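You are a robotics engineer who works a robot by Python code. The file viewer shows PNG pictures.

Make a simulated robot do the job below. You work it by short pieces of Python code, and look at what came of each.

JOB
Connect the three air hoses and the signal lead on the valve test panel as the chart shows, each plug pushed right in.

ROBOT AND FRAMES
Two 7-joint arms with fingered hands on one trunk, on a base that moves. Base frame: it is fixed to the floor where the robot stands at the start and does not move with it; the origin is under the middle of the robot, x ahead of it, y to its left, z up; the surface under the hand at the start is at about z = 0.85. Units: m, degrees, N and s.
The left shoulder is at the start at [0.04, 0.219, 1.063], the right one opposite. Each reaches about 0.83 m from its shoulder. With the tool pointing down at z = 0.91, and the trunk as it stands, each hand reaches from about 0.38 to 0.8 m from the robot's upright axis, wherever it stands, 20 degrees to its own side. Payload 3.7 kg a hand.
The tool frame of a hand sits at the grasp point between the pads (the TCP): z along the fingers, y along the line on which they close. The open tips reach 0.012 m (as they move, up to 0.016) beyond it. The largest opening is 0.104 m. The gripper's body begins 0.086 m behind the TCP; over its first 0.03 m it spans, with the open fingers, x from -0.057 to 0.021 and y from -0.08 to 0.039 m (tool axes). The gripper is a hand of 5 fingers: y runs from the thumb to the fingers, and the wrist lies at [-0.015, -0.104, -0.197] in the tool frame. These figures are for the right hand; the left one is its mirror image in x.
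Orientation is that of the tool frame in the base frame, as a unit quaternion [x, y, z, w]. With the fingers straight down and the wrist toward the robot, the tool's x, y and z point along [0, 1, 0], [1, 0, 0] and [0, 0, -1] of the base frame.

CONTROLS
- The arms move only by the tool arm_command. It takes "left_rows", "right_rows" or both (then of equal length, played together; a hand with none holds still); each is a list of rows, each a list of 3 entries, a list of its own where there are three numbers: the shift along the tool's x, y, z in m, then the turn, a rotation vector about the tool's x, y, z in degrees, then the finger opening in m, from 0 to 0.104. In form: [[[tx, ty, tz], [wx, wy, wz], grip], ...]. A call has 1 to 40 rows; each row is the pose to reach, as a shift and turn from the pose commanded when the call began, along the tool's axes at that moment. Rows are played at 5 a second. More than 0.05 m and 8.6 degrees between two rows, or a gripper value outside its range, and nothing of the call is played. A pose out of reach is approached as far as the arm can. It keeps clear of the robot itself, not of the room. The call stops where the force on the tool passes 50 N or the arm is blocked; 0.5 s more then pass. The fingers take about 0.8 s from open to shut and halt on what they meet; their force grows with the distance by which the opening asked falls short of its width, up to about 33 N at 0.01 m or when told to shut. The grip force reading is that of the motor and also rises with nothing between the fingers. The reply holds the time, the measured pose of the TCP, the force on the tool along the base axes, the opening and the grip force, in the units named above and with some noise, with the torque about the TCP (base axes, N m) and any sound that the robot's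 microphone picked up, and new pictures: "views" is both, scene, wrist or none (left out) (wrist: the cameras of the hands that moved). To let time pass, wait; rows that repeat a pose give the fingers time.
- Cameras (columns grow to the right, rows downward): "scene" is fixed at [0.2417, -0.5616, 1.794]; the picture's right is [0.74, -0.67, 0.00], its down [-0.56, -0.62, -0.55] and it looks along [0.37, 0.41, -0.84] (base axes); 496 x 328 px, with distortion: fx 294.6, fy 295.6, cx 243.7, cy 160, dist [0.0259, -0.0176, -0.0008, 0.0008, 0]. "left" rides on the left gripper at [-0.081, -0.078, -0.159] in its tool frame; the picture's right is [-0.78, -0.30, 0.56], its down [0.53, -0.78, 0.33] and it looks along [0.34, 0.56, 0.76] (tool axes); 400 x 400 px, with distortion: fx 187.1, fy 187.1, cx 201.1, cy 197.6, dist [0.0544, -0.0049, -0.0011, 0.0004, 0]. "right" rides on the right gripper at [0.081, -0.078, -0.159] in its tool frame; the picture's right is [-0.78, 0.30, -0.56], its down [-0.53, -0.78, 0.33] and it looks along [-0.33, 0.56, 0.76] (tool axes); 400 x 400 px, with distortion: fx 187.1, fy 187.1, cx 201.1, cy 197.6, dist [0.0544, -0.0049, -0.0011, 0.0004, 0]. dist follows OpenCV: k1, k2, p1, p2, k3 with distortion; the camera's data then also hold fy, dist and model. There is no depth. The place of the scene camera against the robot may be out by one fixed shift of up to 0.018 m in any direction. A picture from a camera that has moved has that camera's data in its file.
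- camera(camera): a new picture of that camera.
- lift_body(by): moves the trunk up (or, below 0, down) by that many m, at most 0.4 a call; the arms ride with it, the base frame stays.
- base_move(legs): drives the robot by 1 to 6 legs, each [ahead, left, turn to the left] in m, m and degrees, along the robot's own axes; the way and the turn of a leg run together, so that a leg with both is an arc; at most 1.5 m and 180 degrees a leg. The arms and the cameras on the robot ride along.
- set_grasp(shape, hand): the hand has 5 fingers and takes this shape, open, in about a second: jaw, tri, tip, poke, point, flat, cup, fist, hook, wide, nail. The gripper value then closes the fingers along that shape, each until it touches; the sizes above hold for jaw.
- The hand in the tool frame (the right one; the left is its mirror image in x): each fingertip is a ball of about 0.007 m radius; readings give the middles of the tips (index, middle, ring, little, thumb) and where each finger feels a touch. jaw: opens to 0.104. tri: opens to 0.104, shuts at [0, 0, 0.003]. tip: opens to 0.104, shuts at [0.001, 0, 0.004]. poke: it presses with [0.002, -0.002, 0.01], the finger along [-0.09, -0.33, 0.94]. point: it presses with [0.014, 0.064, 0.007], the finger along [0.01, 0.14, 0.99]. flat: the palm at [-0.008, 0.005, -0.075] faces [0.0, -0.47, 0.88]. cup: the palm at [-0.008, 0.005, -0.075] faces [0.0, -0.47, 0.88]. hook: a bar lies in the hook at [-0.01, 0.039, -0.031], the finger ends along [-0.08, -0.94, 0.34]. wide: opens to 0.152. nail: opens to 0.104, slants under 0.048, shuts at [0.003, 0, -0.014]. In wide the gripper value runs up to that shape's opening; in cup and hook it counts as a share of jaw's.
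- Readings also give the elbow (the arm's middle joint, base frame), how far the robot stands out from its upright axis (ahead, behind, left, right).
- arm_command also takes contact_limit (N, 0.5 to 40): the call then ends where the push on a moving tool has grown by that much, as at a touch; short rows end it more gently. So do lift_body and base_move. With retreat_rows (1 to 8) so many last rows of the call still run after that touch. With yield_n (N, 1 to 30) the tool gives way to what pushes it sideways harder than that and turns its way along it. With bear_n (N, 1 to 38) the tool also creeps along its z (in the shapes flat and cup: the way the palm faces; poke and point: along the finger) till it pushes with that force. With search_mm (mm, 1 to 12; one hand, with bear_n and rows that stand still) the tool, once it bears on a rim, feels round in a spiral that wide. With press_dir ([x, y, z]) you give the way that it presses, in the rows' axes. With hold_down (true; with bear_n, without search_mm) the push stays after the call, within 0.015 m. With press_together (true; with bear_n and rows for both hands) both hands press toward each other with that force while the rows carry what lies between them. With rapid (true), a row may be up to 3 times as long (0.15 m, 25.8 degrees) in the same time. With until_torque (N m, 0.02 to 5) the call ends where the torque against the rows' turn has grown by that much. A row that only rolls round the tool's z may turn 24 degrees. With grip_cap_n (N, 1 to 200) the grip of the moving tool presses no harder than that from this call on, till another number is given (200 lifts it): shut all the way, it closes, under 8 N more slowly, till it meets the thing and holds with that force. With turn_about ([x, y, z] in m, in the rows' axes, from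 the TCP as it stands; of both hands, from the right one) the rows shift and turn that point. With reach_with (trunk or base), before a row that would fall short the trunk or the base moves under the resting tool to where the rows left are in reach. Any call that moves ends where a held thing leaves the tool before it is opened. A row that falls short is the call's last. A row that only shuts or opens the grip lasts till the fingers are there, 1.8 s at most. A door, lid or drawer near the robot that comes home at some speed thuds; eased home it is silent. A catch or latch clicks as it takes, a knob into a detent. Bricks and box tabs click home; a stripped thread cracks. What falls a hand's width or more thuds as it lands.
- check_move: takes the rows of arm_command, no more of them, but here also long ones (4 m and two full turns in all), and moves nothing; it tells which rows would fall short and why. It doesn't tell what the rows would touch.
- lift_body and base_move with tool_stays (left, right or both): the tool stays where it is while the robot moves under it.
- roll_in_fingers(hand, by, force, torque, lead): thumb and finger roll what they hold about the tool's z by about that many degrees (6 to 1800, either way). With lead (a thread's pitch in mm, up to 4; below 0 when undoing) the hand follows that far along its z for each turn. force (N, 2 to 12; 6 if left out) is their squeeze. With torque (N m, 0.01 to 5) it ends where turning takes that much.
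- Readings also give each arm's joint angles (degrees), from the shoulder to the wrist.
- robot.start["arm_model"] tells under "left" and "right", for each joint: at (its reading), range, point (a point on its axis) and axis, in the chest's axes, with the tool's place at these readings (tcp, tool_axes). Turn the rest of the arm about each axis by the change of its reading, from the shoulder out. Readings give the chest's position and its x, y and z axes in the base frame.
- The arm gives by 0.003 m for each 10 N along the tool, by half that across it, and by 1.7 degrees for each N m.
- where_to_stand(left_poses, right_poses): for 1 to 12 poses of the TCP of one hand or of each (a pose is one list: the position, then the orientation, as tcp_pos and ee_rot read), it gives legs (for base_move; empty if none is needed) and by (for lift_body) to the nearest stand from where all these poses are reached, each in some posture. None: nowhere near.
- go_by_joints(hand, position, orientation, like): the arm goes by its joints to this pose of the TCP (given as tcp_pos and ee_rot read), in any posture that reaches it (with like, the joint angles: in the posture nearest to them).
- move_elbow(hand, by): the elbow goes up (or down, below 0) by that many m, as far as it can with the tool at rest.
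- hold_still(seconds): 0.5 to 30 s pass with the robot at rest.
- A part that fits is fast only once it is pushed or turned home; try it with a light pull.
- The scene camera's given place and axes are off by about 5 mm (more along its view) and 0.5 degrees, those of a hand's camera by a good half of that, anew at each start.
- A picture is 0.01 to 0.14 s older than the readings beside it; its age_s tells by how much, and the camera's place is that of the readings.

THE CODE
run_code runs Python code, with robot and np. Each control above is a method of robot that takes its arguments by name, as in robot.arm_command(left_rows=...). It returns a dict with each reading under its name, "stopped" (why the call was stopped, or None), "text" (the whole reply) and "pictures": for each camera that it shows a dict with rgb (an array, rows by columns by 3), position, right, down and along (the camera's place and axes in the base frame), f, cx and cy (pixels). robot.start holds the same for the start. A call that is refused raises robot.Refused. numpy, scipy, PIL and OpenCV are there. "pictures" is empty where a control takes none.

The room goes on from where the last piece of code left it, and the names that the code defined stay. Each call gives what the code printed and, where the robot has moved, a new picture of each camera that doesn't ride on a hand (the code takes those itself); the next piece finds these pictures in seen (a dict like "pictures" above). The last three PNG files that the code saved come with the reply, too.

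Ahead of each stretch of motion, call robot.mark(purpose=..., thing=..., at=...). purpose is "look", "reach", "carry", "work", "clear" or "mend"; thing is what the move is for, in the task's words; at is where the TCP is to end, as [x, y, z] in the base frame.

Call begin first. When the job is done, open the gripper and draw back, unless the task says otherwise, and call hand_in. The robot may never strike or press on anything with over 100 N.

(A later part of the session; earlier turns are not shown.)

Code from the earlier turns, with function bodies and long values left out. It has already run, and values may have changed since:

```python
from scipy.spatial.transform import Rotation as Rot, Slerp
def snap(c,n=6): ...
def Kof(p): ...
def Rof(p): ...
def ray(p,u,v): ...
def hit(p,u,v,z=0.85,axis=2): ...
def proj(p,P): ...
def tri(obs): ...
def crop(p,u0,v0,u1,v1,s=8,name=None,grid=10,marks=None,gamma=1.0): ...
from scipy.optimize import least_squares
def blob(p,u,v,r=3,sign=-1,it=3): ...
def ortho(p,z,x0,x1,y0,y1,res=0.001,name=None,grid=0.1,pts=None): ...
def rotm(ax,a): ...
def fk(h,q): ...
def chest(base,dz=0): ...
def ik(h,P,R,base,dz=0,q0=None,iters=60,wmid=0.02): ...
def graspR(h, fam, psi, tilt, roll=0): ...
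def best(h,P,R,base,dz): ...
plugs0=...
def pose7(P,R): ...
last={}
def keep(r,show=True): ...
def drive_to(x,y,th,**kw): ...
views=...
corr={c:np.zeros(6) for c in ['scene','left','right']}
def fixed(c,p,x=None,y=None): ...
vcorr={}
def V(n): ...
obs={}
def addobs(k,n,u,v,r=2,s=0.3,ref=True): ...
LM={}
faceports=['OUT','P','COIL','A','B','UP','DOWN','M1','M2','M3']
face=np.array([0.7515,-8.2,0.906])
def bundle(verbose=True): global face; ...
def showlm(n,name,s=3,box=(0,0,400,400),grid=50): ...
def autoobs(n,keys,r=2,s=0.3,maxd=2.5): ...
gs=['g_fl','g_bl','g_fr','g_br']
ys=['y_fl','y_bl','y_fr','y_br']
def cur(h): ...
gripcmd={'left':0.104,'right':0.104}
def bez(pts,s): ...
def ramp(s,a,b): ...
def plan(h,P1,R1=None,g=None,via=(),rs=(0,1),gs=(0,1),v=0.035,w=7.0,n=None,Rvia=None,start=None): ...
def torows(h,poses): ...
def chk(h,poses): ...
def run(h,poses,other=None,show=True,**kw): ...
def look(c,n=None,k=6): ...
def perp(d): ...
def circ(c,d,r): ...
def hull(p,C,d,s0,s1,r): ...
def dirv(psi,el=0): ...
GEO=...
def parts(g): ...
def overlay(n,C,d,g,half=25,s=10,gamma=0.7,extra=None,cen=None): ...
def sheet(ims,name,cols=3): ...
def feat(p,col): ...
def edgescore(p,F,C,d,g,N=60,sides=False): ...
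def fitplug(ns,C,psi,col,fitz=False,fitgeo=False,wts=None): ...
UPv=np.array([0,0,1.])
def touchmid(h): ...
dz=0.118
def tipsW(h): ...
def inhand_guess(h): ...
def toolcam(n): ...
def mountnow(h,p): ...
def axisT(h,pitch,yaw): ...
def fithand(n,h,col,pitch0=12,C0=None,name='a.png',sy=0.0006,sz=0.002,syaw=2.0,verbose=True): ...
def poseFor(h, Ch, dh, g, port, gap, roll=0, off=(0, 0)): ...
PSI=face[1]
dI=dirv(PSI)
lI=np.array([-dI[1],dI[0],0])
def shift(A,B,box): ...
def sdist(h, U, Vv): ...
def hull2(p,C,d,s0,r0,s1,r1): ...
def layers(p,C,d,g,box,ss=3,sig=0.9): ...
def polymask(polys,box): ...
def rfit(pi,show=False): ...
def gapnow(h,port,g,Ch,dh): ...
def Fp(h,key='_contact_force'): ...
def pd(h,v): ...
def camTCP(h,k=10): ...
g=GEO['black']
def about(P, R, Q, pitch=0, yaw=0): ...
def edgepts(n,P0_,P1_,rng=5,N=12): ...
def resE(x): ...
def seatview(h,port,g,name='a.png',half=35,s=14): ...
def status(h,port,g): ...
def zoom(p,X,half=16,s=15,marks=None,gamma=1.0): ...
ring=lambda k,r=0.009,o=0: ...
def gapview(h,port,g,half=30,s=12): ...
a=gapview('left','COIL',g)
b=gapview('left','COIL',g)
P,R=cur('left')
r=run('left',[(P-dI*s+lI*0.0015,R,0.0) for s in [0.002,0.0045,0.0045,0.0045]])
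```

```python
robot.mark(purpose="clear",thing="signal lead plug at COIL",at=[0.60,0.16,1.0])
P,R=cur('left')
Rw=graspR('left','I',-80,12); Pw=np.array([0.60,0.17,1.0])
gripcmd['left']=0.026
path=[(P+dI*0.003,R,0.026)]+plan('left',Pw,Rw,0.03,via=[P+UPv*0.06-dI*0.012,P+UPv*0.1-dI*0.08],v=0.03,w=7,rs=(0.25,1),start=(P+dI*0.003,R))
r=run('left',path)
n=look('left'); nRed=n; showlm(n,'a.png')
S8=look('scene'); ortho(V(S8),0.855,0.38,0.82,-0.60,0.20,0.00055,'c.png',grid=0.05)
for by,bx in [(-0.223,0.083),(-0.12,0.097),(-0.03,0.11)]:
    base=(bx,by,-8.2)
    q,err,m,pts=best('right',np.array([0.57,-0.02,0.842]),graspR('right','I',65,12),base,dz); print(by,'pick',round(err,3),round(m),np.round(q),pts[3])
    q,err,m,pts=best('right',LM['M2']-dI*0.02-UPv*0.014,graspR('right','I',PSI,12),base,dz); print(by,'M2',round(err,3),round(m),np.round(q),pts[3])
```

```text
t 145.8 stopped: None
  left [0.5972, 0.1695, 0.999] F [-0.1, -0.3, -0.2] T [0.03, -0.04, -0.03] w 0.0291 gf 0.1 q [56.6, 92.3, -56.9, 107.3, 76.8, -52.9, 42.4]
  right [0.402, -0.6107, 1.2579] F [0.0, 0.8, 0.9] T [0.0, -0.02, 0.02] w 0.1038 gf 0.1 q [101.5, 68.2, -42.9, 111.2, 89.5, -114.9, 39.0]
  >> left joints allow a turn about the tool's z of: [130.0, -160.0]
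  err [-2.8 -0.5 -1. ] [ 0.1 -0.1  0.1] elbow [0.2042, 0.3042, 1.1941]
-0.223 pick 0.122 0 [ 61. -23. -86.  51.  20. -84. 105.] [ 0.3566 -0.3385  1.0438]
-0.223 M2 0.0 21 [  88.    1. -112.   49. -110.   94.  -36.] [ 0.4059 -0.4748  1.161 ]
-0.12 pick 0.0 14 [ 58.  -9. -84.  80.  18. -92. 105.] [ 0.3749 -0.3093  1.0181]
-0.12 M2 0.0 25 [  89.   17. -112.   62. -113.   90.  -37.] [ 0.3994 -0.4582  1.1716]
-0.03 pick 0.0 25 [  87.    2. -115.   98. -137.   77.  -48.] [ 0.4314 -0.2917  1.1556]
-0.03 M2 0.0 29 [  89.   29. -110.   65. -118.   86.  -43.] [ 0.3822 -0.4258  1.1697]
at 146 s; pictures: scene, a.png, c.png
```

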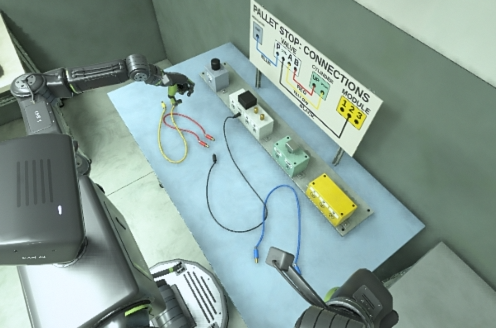

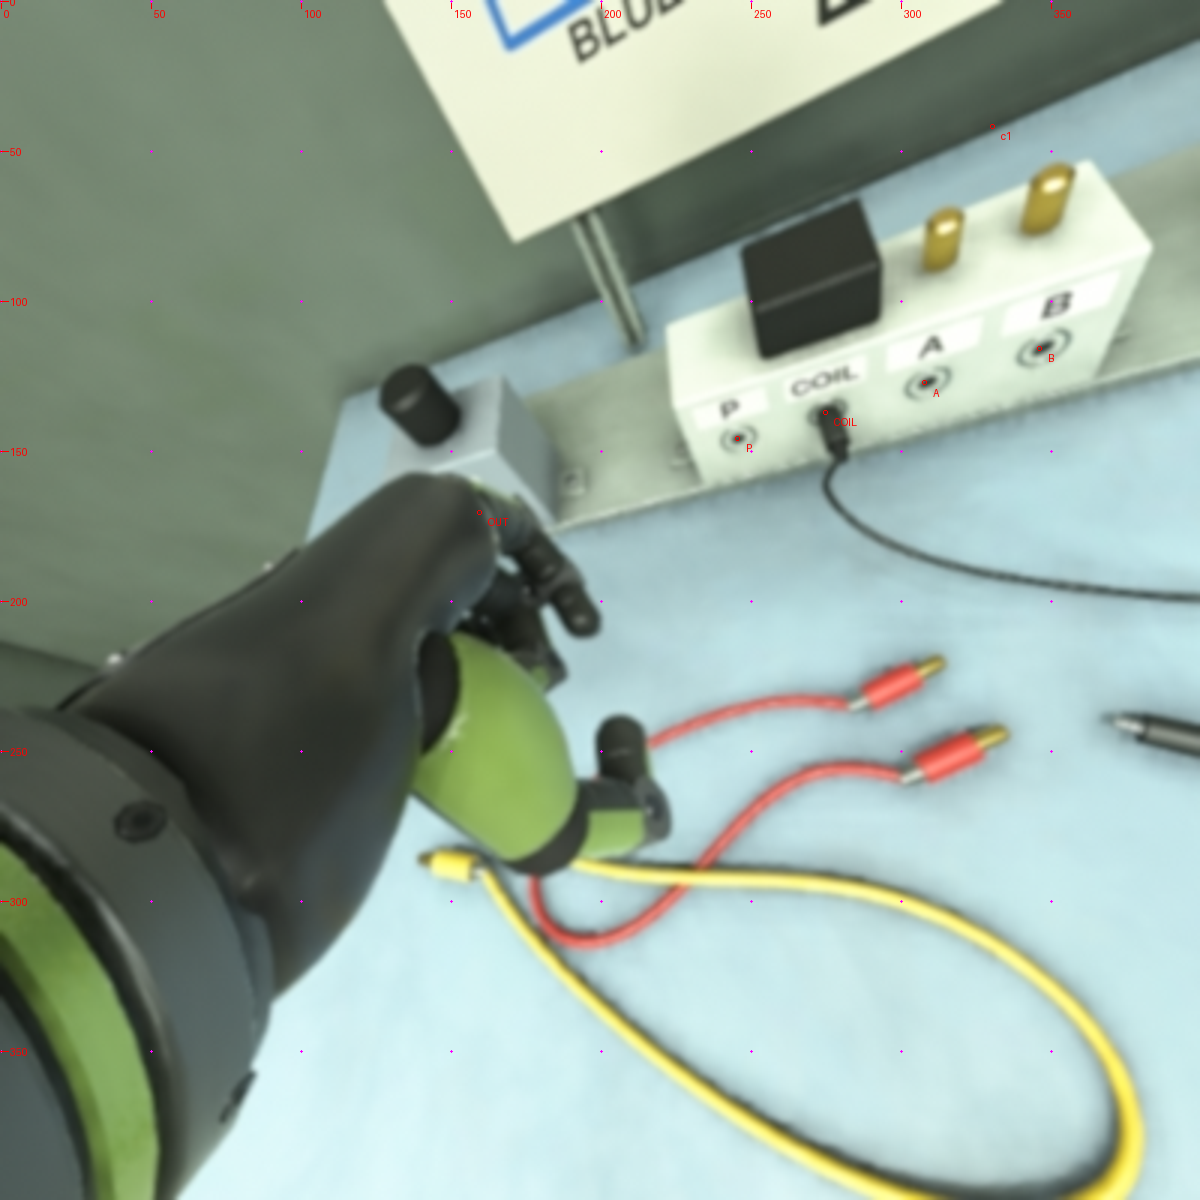

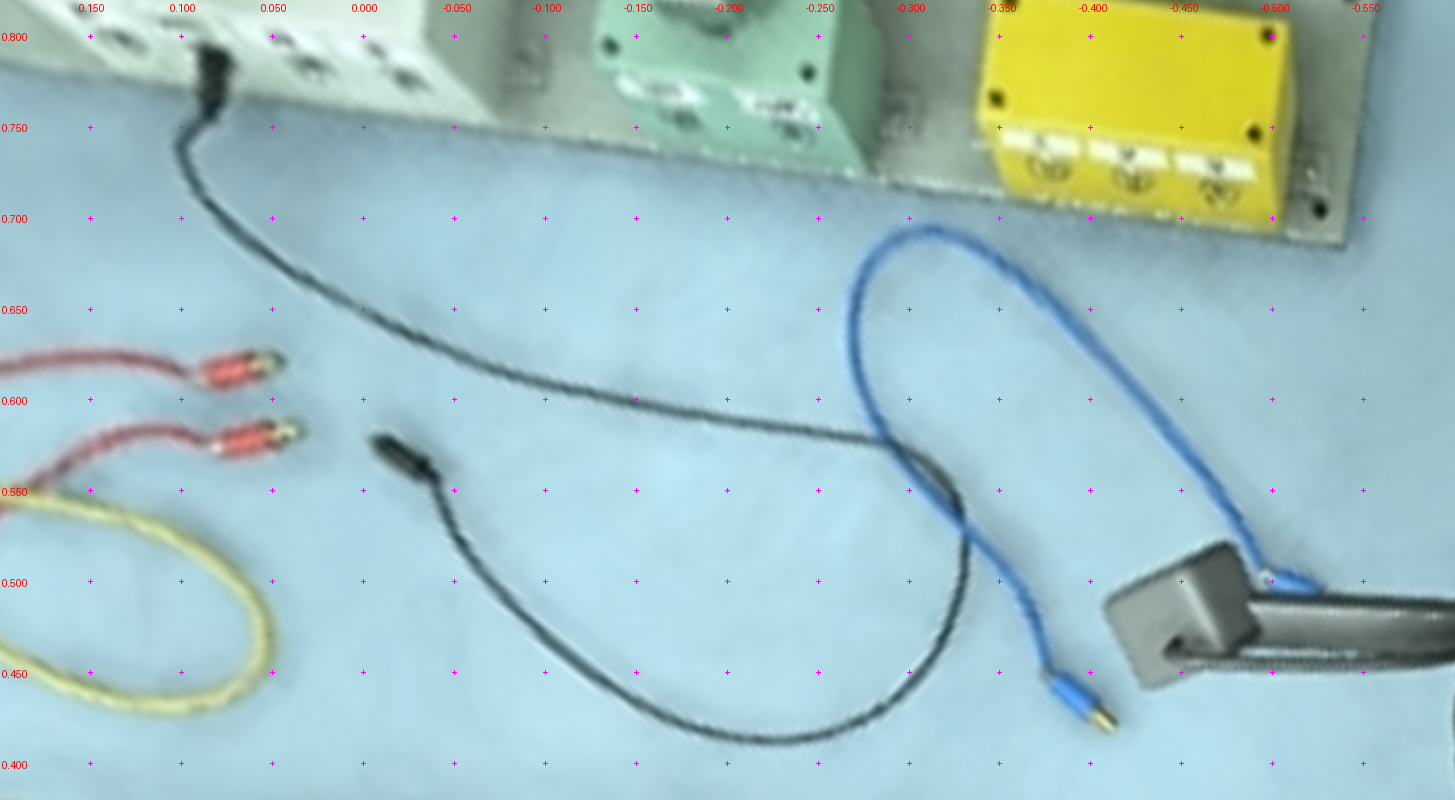

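```python
autoobs(nRed,['P','A','B'],r=3)
robot.mark(purpose="reach",thing="signal lead, second plug",at=[0.567,-0.02,0.843])
r=drive_to(0.113,-0.09,-8.0); print(r['robot x, y, heading'],r['chest position'])
r=keep(robot.set_grasp(shape='nail',hand='right'),False); gripcmd['right']=0.104
nl=look('left'); nr=look('right'); S9=look('scene')
showlm(nl,'a.png',s=2); showlm(nr,'b.png',s=2)
c,ps_,g_,sc=fitplug([nRed,S8],np.array([0.567,-0.02,0.856]),55,'black'); print(c,ps_,sc)
sheet([overlay(k,c,dirv(ps_),g,half=25,s=10) for k in [nRed,S8,nr]],'c.png')
```

```text
t 147.7 stopped: None
  left [0.6322, 0.3052, 0.9977] F [-0.5, 1.1, -0.5] T [0.0, 0.0, 0.01] w 0.0291 gf 0.0 q [56.6, 92.3, -56.9, 107.3, 77.0, -53.2, 42.4]
  right [0.4373, -0.4749, 1.259] F [0.3, -0.4, 0.6] T [0.0, 0.0, 0.03] w 0.1038 gf 0.0 q [101.5, 68.2, -42.9, 111.2, 89.5, -114.9, 39.1]
[0.1175, -0.0876, -7.9] [0.1186, -0.0849, 1.1866]
[ 0.5683 -0.0204  0.856 ] 60.16283623746643 51.82708767489945
at 149 s; pictures: scene, a.png, b.png, c.png
```

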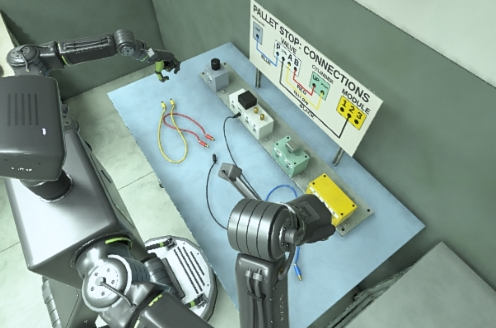

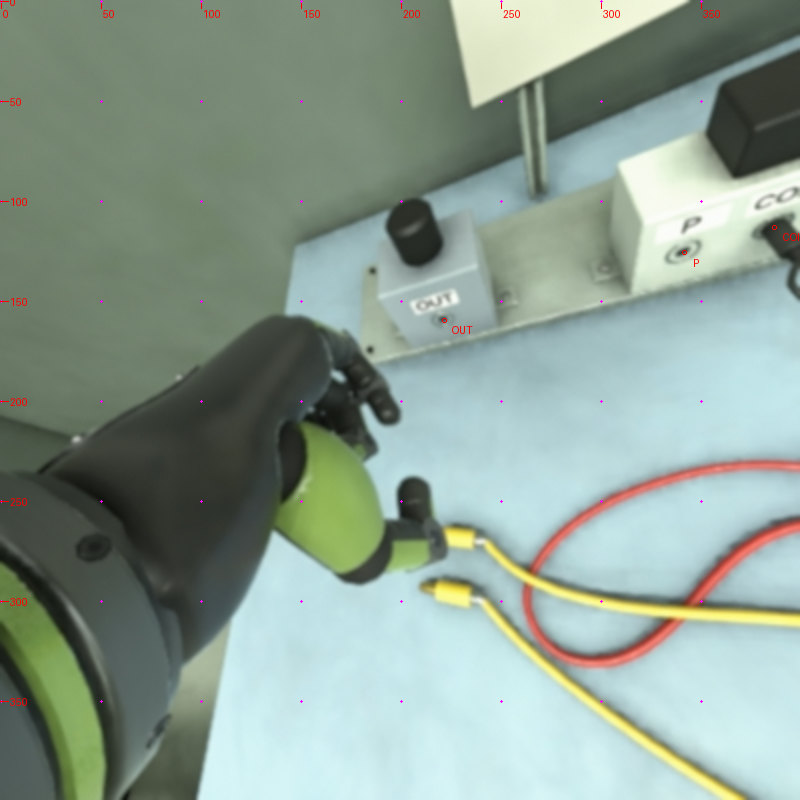

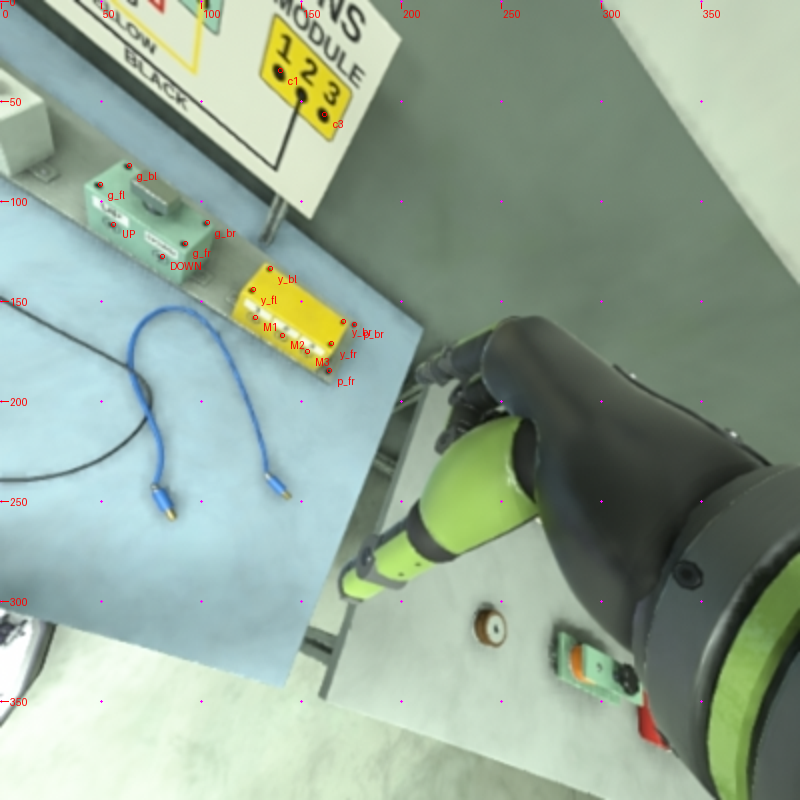

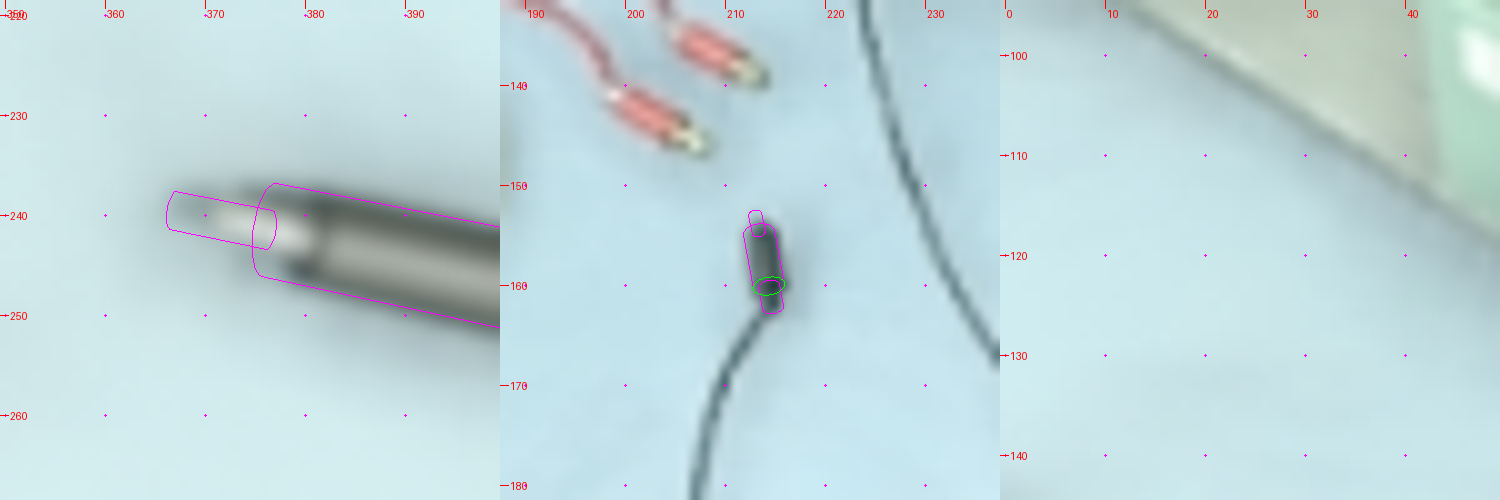

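```python
addobs('OUT',nl,220.5,159.5,r=2); autoobs(nl,['P'],r=3); autoobs(nr,gs+ys+['UP','DOWN','c1','c3'],r=2)
TM={'left':np.array([-0.0028,-0.001,-0.0145]),'right':np.array([0.0028,-0.001,-0.0145])}
TILT=10; BACK=0.006
C1,psi1=c-dirv(ps_)*0.002,ps_; d1=dirv(psi1)
Rg=graspR('right','I',psi1,TILT); Pg=C1-BACK*d1-Rg@TM['right']
path=plan('right',Pg+[0,0,0.04],Rg,0.025,via=[Pg+[-0.02,-0.10,0.2]],gs=(0.1,0.8),v=0.04)
r=chk('right',path+[(Pg,Rg,0.025)])
if 'every row' in r['text']:
    r=run('right',path); print(r['right_fingertips'])
    n=look('right'); showlm(n,'b.png')
    c,ps_,g_,sc=fitplug([n],C1,psi1,'black'); print(c,ps_,sc)
    overlay(n,c,dirv(ps_),g,half=40,s=10,extra=tipsW('right'),gamma=0.6).save('a.png')
```

```text
19 rows: every row is in reach
right fingertips at the last pose, as now bent (base frame): [[0.616, -0.054, 0.841], [0.554, -0.039, 0.888], [0.542, -0.052, 0.893], [0.534, -0.063, 0.897], [0.513, 0.004, 0.841]]
t 153.3 stopped: None
  left [0.6312, 0.3047, 0.999] F [0.5, 0.2, 0.4] T [-0.02, 0.02, 0.01] w 0.0291 gf 0.0 q [56.6, 92.4, -56.6, 107.8, 76.7, -53.5, 42.8]
  right [0.5654, -0.0265, 0.8845] F [-0.7, 0.1, -0.5] T [0.03, -0.01, 0.0] w 0.0256 gf 0.1 q [74.8, -3.9, -96.0, 93.8, 37.6, -97.7, 122.8]
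  >> right joints allow a turn about the tool's z of: [80.0, -110.0]
  err [0.4 1.6 3.3] [ 0.1 -0.3  0.1] elbow [0.4353, -0.3114, 1.0992]
[[0.0021, 0.0199, -0.0139], [-0.0087, -0.0044, -0.0483], [-0.0247, -0.0071, -0.0554], [-0.036, -0.008, -0.0619], [0.0021, -0.0197, -0.0158]]
[ 0.5661 -0.0216  0.856 ] 58.549701734331855 43.803966363057555
at 153 s; pictures: scene, b.png, a.png
```

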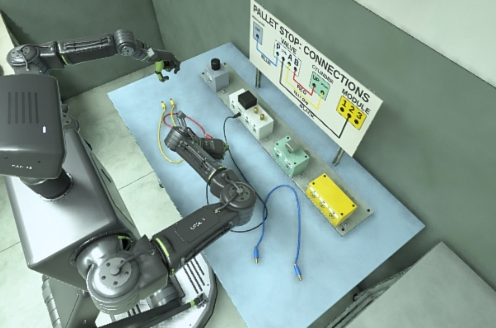

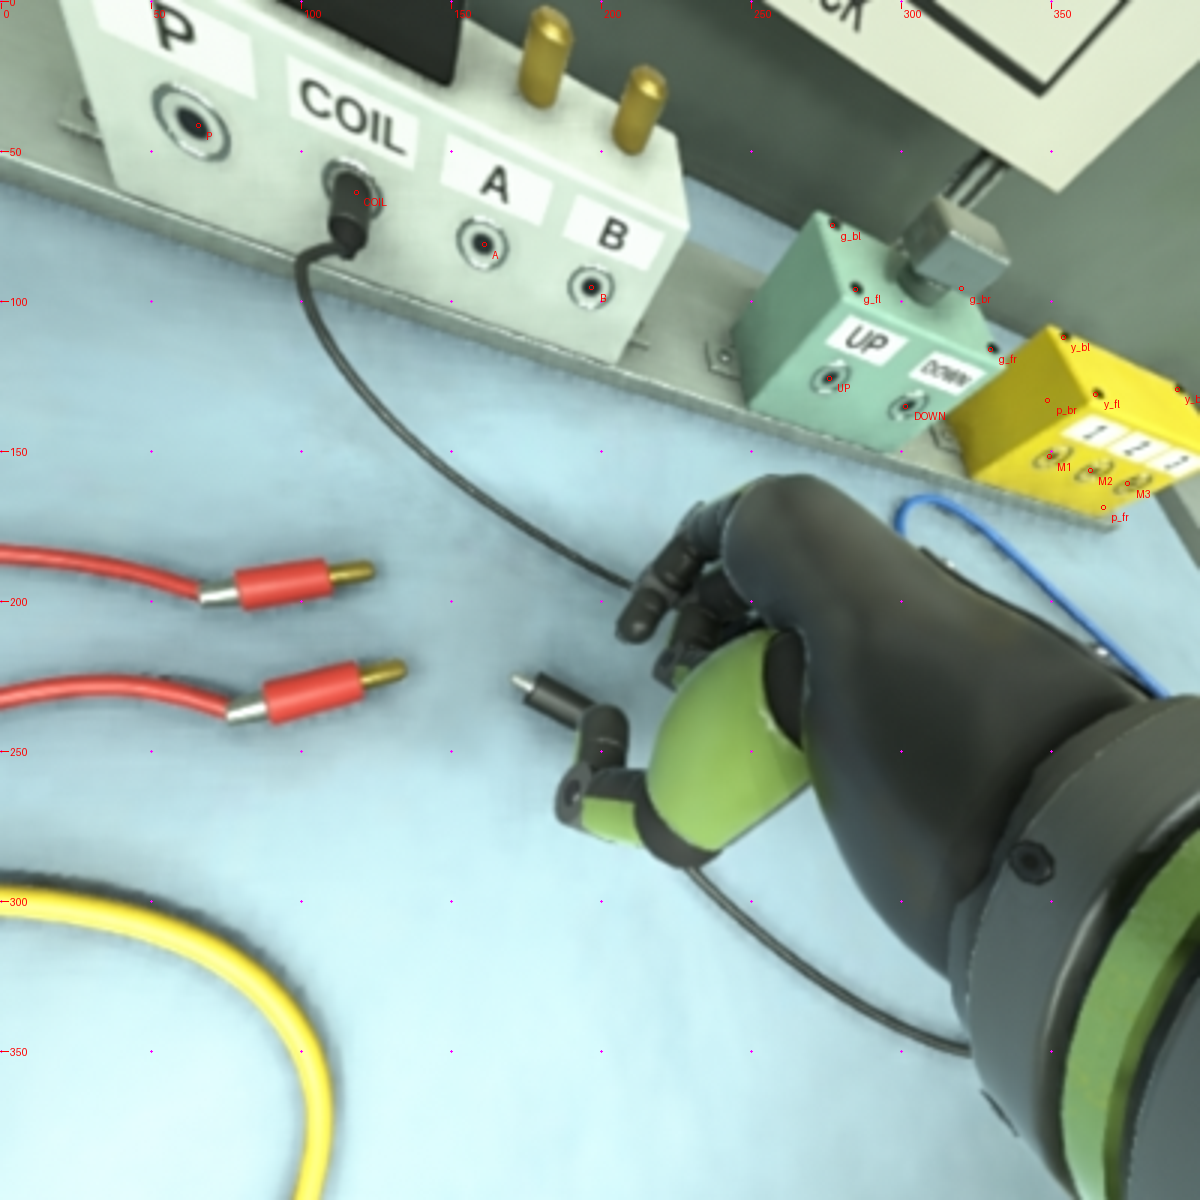

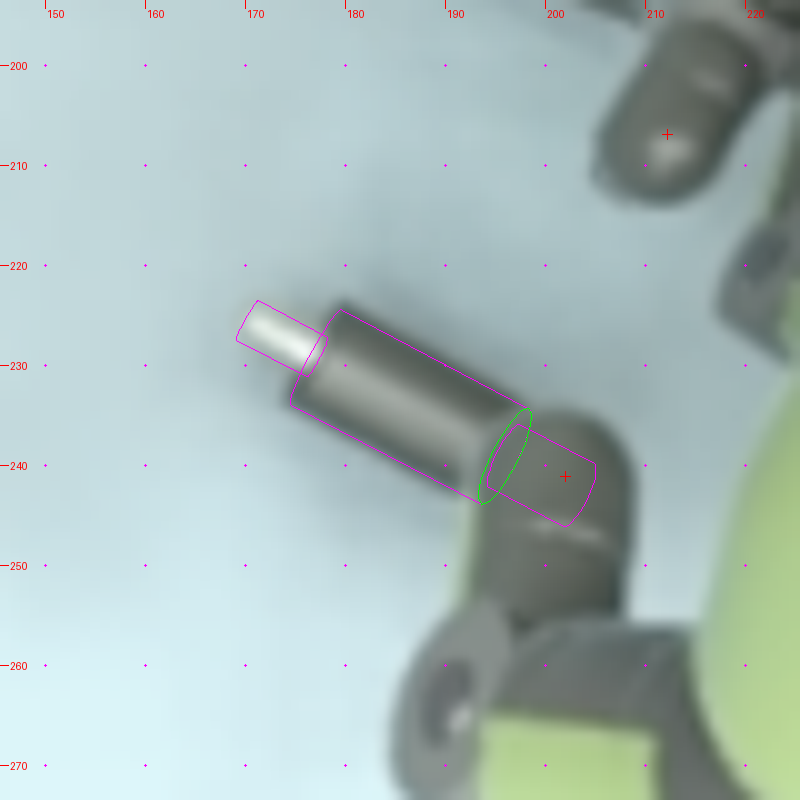

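```python
nB2=n
addobs('P',n,63.5,40.2,r=6);addobs('A',n,160.5,80.7,r=4);addobs('B',n,196.7,95.7,r=3)
autoobs(n,['UP','DOWN','g_fl','g_bl','g_fr','y_fl','y_bl','M1','M2'],r=2)
import inspect
src=None
_b=bundle
def bundle(verbose=True,SV=np.array([0.0008]*3+[0.0012]*3)):
    global face
    names=sorted({k for k,n in obs if sum(1 for kk,_ in obs if kk==k)>=2})
    for k in names:
        if k not in LM: LM[k]=tri([(V(n),*o[0]) for (kk,n),o in obs.items() if kk==k])[0]
    vn=[n for n in views if any(nn==n for _,nn in obs) and views[n][0]!='scene']
    idx={k:i for i,k in enumerate(names)}
    byv={n:[(idx[k],o[0],o[1]) for (k,nn),o in obs.items() if nn==n and k in idx] for n in views}
    byv={n:(np.array([a[0] for a in l]),np.array([a[1] for a in l]),np.array([a[2] for a in l])) for n,l in byv.items() if l}
    x0=np.r_[corr['scene'],corr['left'],corr['right'],face,np.concatenate([vcorr.get(n,np.zeros(6)) for n in vn]),np.concatenate([LM[k] for k in names])]
    sg=np.r_[[0.012]*3,[0.009]*3,([0.003]*3+[0.005]*3)*2]; sv=SV
    fp=[idx[k] for k in faceports if k in idx]
    def unpack(x): return dict(scene=x[:6],left=x[6:12],right=x[12:18]),x[18:21],dict(zip(vn,x[21:21+6*len(vn)].reshape(-1,6))),x[21+6*len(vn):].reshape(-1,3)
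    def res(x):
        cc,f,vc,X=unpack(x); out=[x[:18]/sg]+[vc[n]/sv for n in vn]
        nrm=np.array([np.cos(np.radians(f[1])),np.sin(np.radians(f[1]))])
        out.append(((X[fp,:2]-[f[0],-0.055])@nrm)/0.0003); out.append((X[fp,2]-f[2])/0.0003)
        for n,(ii,uv,s) in byv.items():
            c,p=views[n]; e=(proj(fixed(c,p,cc[c],vc.get(n)),X[ii])-uv)/s[:,None]
            e=e.ravel(); out.append(np.sign(e)*np.sqrt(2*4*(np.sqrt(1+e*e/4)-1)))
        return np.concatenate(out)
    sol=least_squares(res,x0,x_scale=np.r_[np.full(19,0.001),0.1,np.full(len(x0)-20,0.001)],method='lm',max_nfev=10*len(x0))
    cc,face,vc,X=unpack(sol.x); corr.update(cc); vcorr.update(vc)
    for k in names: LM[k]=X[idx[k]]
    sd=np.sqrt(np.diag(np.linalg.inv(sol.jac.T@sol.jac)))
    if verbose:
        print('cost',round(2*sol.cost,1),'n',len(sol.fun)-len(x0),'face',face,sd[18:21])
        for i,c in enumerate(corr): print(c,np.round(corr[c][:3]*1e3,1),np.round(np.degrees(corr[c][3:]),2),'sd',np.round(sd[6*i:6*i+3]*1e3,1))
        for k in faceports:
            if k in idx: print(k,LM[k],np.round(unpack(sd)[3][idx[k]]*1e3,1))
        for (k,n),o in obs.items():
            if k in idx:
                e=proj(V(n),LM[k])[0]-o[0]
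                if np.abs(e).max()>3*o[1]: print('  outlier',k,n,e)
bundle()
PSI=face[1]; dI=dirv(PSI); lI=np.array([-dI[1],dI[0],0])
c,ps_,g_,sc=fitplug([nB2],C1,psi1,'black'); print(c,ps_,sc)
C1,psi1=c,ps_
GEO['hose'].update(r=0.007,L=0.026,pr=0.003,pl=0.014,fr=0.0035,fl=0.011)
_feat=feat
def feat(p,col):
    a=p['rgb']; r,g,b=a[...,0],a[...,1],a[...,2]
    return {'black':-(g+b)/2,'red':-(g+b)/2+0.3*r,'yellow':-b+0.3*r,'blue':-r+0.2*b}[col]
ims=[]
for k,C,psi in [('red1',hit(V(nB2),95,194,0.857),-80),('red2',hit(V(nB2),105,230,0.857),-80)]:
    o=fitplug([nB2,nRed],C,psi,'red',True,True); print(k,o); plugs0[k]=o[:2]
    ims+=[overlay(nn,o[0],dirv(o[1]),o[2],half=35,s=8) for nn in [nB2,nRed]]
sheet(ims,'a.png',cols=2)
```

```text
cost 70.5 n 259 face [ 0.7497 -7.8487  0.8992] [0.0007 0.1054 0.0011]
scene [-8.6  5.4 -5.4] [-0.01 -0.09 -0.01] sd [4.8 4.6 2.3]
left [-0.7  2.1  1.8] [ 0.48  0.03 -0.05] sd [1.  0.7 0.9]
right [ 0.5  2.7 -2.3] [0.16 0.32 0.08] sd [1.  1.2 1.3]
OUT [0.7964 0.2836 0.8992] [1.2 1.  1.1]
P [0.7711 0.0997 0.8991] [0.9 0.7 1.1]
COIL [0.7642 0.0499 0.8992] [0.9 0.9 1.1]
A [0.7574 0.0005 0.8992] [0.8 0.7 1.1]
B [ 0.7505 -0.0491  0.8992] [0.7 0.7 1.1]
UP [ 0.7307 -0.1927  0.8991] [0.7 0.6 1.1]
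DOWN [ 0.7225 -0.2521  0.8992] [0.7 0.6 1.1]
M1 [ 0.7042 -0.3858  0.8992] [0.8 0.7 1.1]
M2 [ 0.698  -0.4302  0.8993] [0.8 0.8 1.1]
M3 [ 0.692  -0.4743  0.8992] [0.9 0.9 1.1]
[ 0.567  -0.0224  0.856 ] 58.56579319505761 44.33240203010988
red1 (array([0.6148, 0.0706, 0.8571]), np.float64(-76.61213689534559), {'r': np.float64(0.0067216315681824365), 'L': np.float64(0.02606888715786737), 'pr': 0.003, 'pl': 0.014, 'fr': 0.0035, 'fl': 0.011}, np.float64(98.90023113014688))
red2 (array([0.5762, 0.0611, 0.8592]), np.float64(-76.13376513687696), {'r': np.float64(0.006664293619261469), 'L': np.float64(0.0256881267616896), 'pr': 0.003, 'pl': 0.014, 'fr': 0.0035, 'fl': 0.011}, np.float64(104.49989775036903))
at 153 s; pictures: a.png
```

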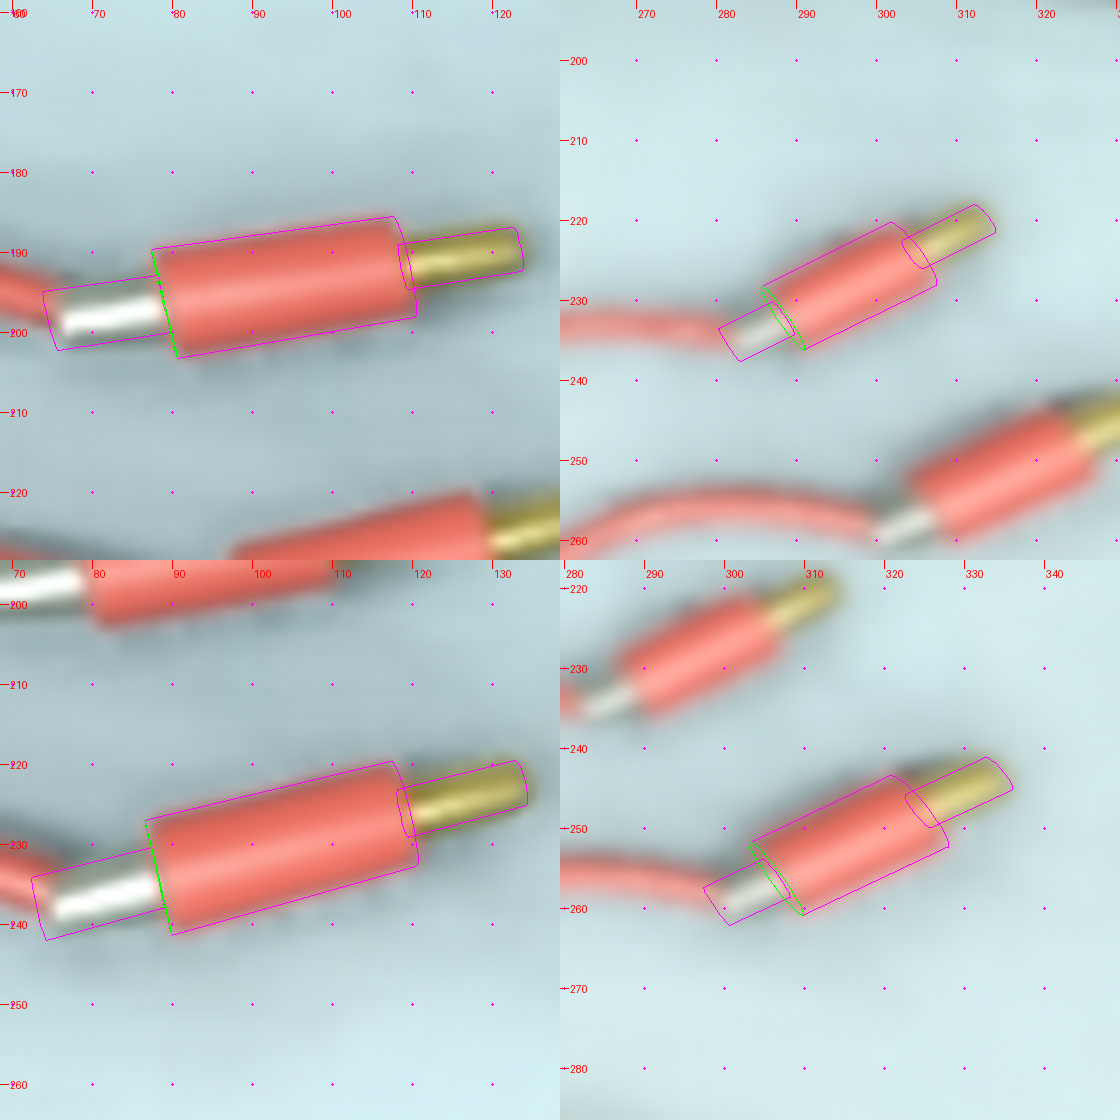

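```python
GEO['hose'].update(r=0.007,L=0.026,pr=0.0033,pl=0.015,fr=0.0037,fl=0.010)
ZT=0.8575  # height of the tips' middle when the nails stand on the table
def down_and_grip(h,C,psi,tilt,back,opening,cap=15,bear=4,roll=0):
    Rg=graspR(h,'I',psi,tilt,roll); G=np.array([C[0],C[1],ZT])-back*dirv(psi); Pg=G-Rg@TM[h]
    P,R=cur(h)
    run(h,plan(h,Pg+[0,0,0.007],Rg,opening,v=0.015,via=[np.r_[Pg[:2],(P[2]+Pg[2]+0.007)/2]]),show=False)
    P,R=cur(h); print('above by',np.round((P-Pg)*1e3,1))
    r=run(h,[(Pg+[0,0,(P[2]-Pg[2])-0.0014*i],Rg,opening) for i in range(1,12)],contact_limit=2.5,show=False)
    t=tipsW(h); print('stopped' if r['stopped'] else 'NO TOUCH','tips',t,'touch',r.get(h+'_touch'))
    if not r['stopped'] or max(t[0][2],t[1][2])>0.8615: return False
    P,R=cur(h)
    r=run(h,[(P,R,0.0)]*4,bear_n=bear,press_dir=pd(h,-UPv),grip_cap_n=cap,show=False)
    print('shut w',r[h+'_grip_width'],'gf',r[h+'_grasp_force'],'touch',r.get(h+'_touch'),'tips',r[h+'_fingertips'][0],r[h+'_fingertips'][4])
    return True
def report(h):
    r=last; print(h,'tcp',r[h+'_tcp_pos'],'F',Fp(h),'w',r[h+'_grip_width'],'gf',r[h+'_grasp_force'],'touch',r.get(h+'_touch'),'tips',r[h+'_fingertips'][0],r[h+'_fingertips'][4],'q',r[h+'_joint angles'],'stop',r['stopped'],[l for l in r['text'].split('\n') if 'heard' in l or 'went since' in l or 'short' in l])
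_keep=keep
def keep(r,show=True):
    for k in ['left_touch','right_touch','left_mean force','right_mean force']: last.pop(k,None)
    return _keep(r,show)
if down_and_grip('right',C1,psi1,8,0.006,0.024):
    robot.mark(purpose="carry",thing="signal lead, second plug to module 2",at=[0.68,-0.428,0.885])
    P,R=cur('right')
    run('right',[(P+[0,0,z],R,0.0) for z in [0.004,0.012,0.022,0.032]],show=False); report('right')
    n=look('right')
    if last.get('right_touch'): Ch,dh,_=fithand(n,'right','black',pitch0=8,syaw=3,C0=np.array([0.009,-0.001,-0.0135]))
```

```text
above by [-0.8  0.6  5.6]
stopped tips [array([ 0.5804, -0.0394,  0.8568]), array([ 0.5472, -0.0195,  0.8583])] touch [[0.0013, 0.0193, -0.008], None, None, None, None]
shut w 0.0084 gf 14.9 touch [[0.0026, 0.0069, -0.0126], None, None, None, [0.0028, -0.0081, -0.0147]] tips [0.0032, 0.0097, -0.0137] [0.0022, -0.0126, -0.0164]
right tcp [0.5666, -0.0292, 0.8727] F [ 0.4 -0.2 -1.1] w 0.0075 gf 6.6 touch [[0.0045, 0.0059, -0.0136], None, None, None, [0.0029, -0.0084, -0.0145]] tips [0.0032, 0.0104, -0.0133] [0.0028, -0.0132, -0.0145] q [68.2, -4.6, -91.3, 91.1, 31.7, -102.0, 117.5] stop None []
in hand C [ 0.0104 -0.002  -0.0159] pitch 12.0 yaw 0.5 score 24.7 touch mid [ 0.0037 -0.0012 -0.014 ] tip [ 0.0314 -0.0018 -0.0114]
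at 160 s; pictures: scene, a.png
```

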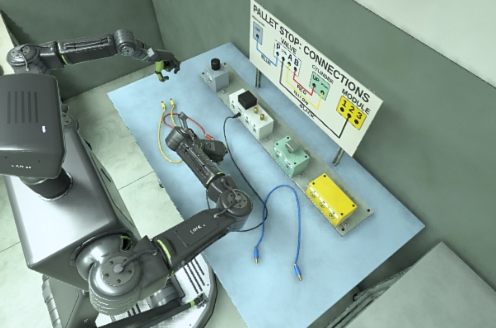

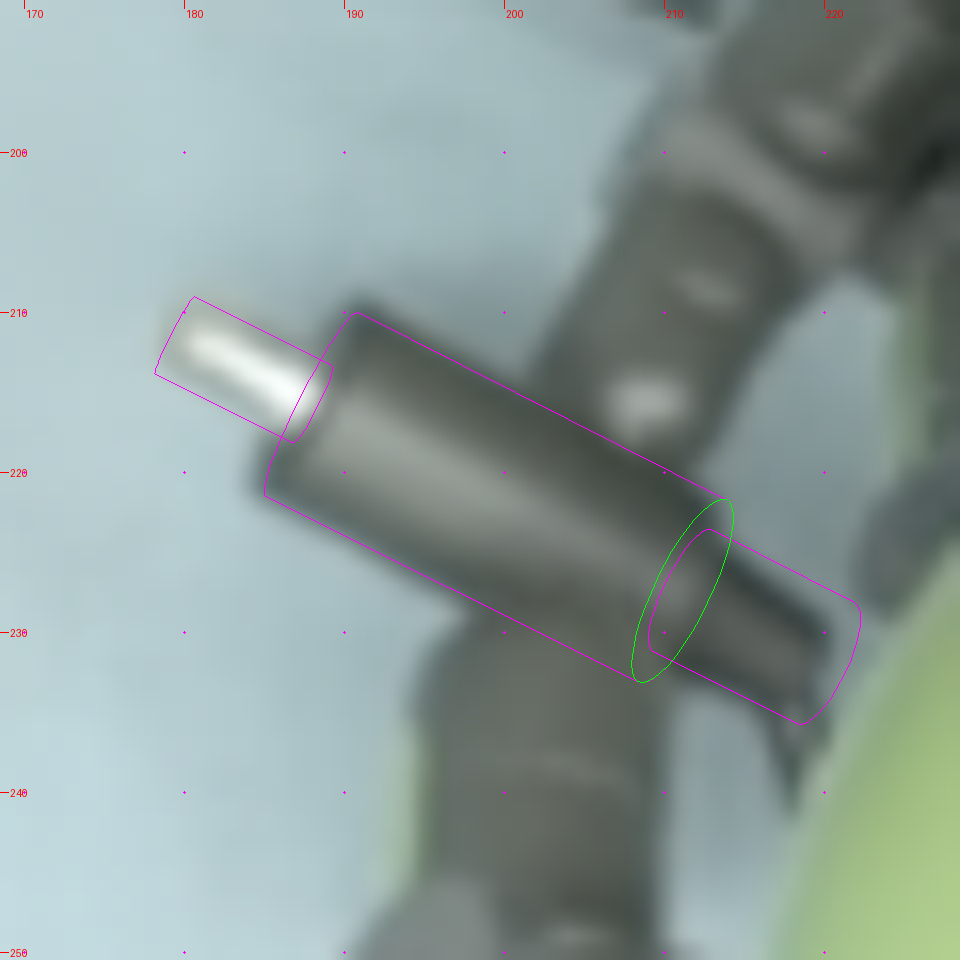

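```python
P,R=cur('right')
run('right',[(P+np.array([0.002,-0.004,1])*[k,k,z],R,0.0) for k,z in [(1,0.008),(2,0.018),(4,0.028),(6,0.035)]],show=False,grip_cap_n=16); report('right')
n=look('right')
if last.get('right_touch'): Ch,dh,_=fithand(n,'right','black',pitch0=8,syaw=3,C0=np.array([0.009,-0.001,-0.0135]))
```

```text
right tcp [0.5761, -0.0522, 0.9089] F [ 0.  -1.   0.1] w 0.0076 gf 7.1 touch [[0.0034, 0.006, -0.0137], None, None, None, [0.0035, -0.0079, -0.0145]] tips [0.0032, 0.0104, -0.0133] [0.0028, -0.0132, -0.0145] q [72.0, -0.9, -87.8, 95.1, 35.2, -103.9, 115.0] stop None []
in hand C [ 0.0099 -0.0018 -0.0151] pitch 11.2 yaw 1.3 score 23.5 touch mid [ 0.0034 -0.001  -0.0141] tip [ 0.031  -0.0013 -0.011 ]
at 161 s; pictures: scene, a.png
```

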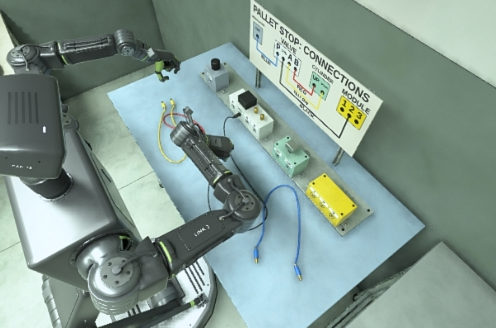

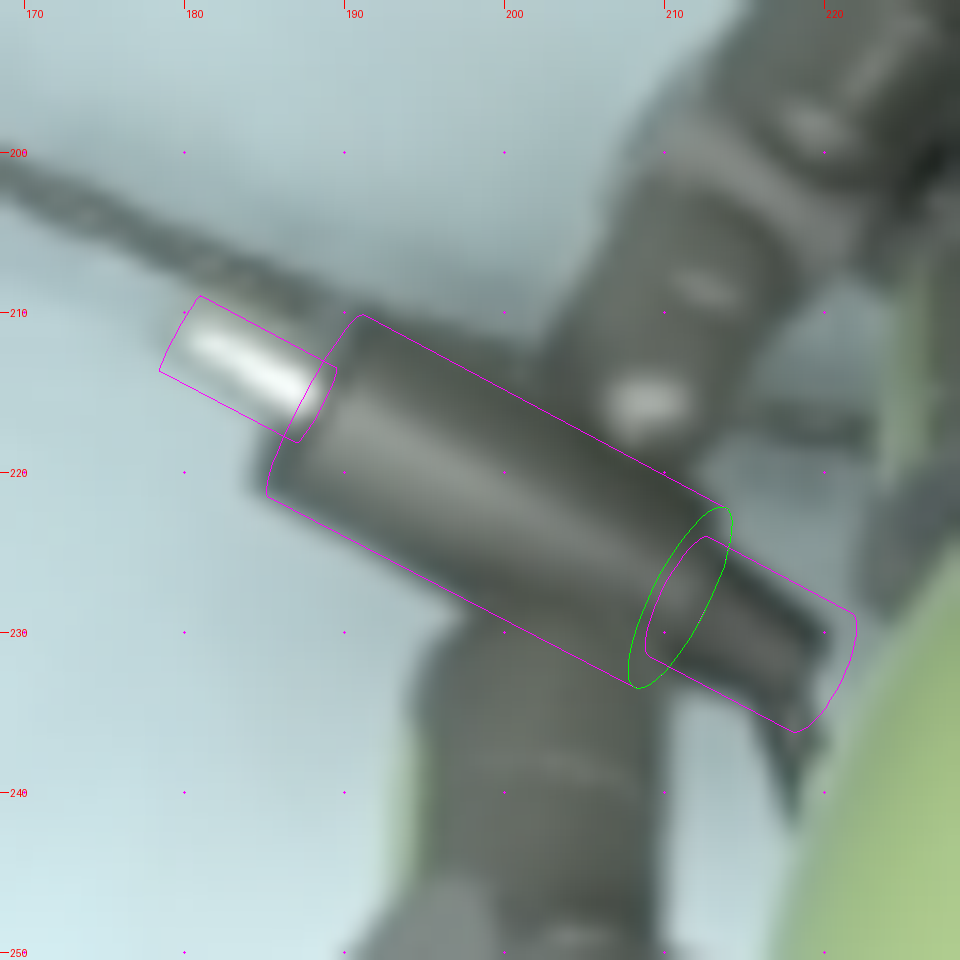

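```python
Ch=np.array([0.0098,-0.0016,-0.0143]); dh=axisT('right',9.5,0); g=GEO['black']
def poseFor(h,Ch,dh,g,port,gap,roll=0,off=(0,0)):
    R0_=graspR(h,'I',PSI,0,roll); d0=R0_.T@dI
    R=R0_@Rot.align_vectors([d0],[dh])[0].as_matrix()
    return LM[port]+lI*off[0]+UPv*off[1]-dI*(gap+g['L']/2)-R@Ch,R
Pp,Rp=poseFor('right',Ch,dh,g,'M2',0.06,off=(0.0,0.015))
P,R=cur('right')
path=plan('right',Pp,Rp,0.0,via=[P+[0.02,-0.08,0.08],Pp+[-0.02,0.10,0.07]],v=0.024,w=5,rs=(0.1,0.95))
Pq,_=poseFor('right',Ch,dh,g,'M2',0.0)
r=chk('right',path+[(Pq,Rp,0.0)])
if 'every row' in r['text']:
    run('right',path,show=False); report('right')
    n=look('right'); showlm(n,'b.png',s=2)
    if last.get('right_touch'): _=fithand(n,'right','black',pitch0=9,syaw=3,C0=Ch)
```

```text
20 rows: every row is in reach
right fingertips at the last pose, as now bent (base frame): [[0.677, -0.44, 0.894], [0.659, -0.426, 0.937], [0.643, -0.42, 0.942], [0.63, -0.419, 0.945], [0.68, -0.417, 0.896]]
right tcp [0.617, -0.4218, 0.8964] F [0.8 0.2 0. ] w 0.0085 gf 7.4 touch [[0.0045, 0.0057, -0.0138], None, None, None, [0.0036, -0.008, -0.0154]] tips [0.0021, 0.0102, -0.0144] [0.0032, -0.0145, -0.0151] q [88.6, 33.3, -105.5, 88.1, 61.9, -100.2, 149.7] stop None []
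in hand C [ 0.0115 -0.0026 -0.0172] pitch 2.0 yaw -1.9 score 36.3 touch mid [ 0.004  -0.0011 -0.0146] tip [ 0.033  -0.0033 -0.0164]
at 165 s; pictures: scene, b.png, a.png
```

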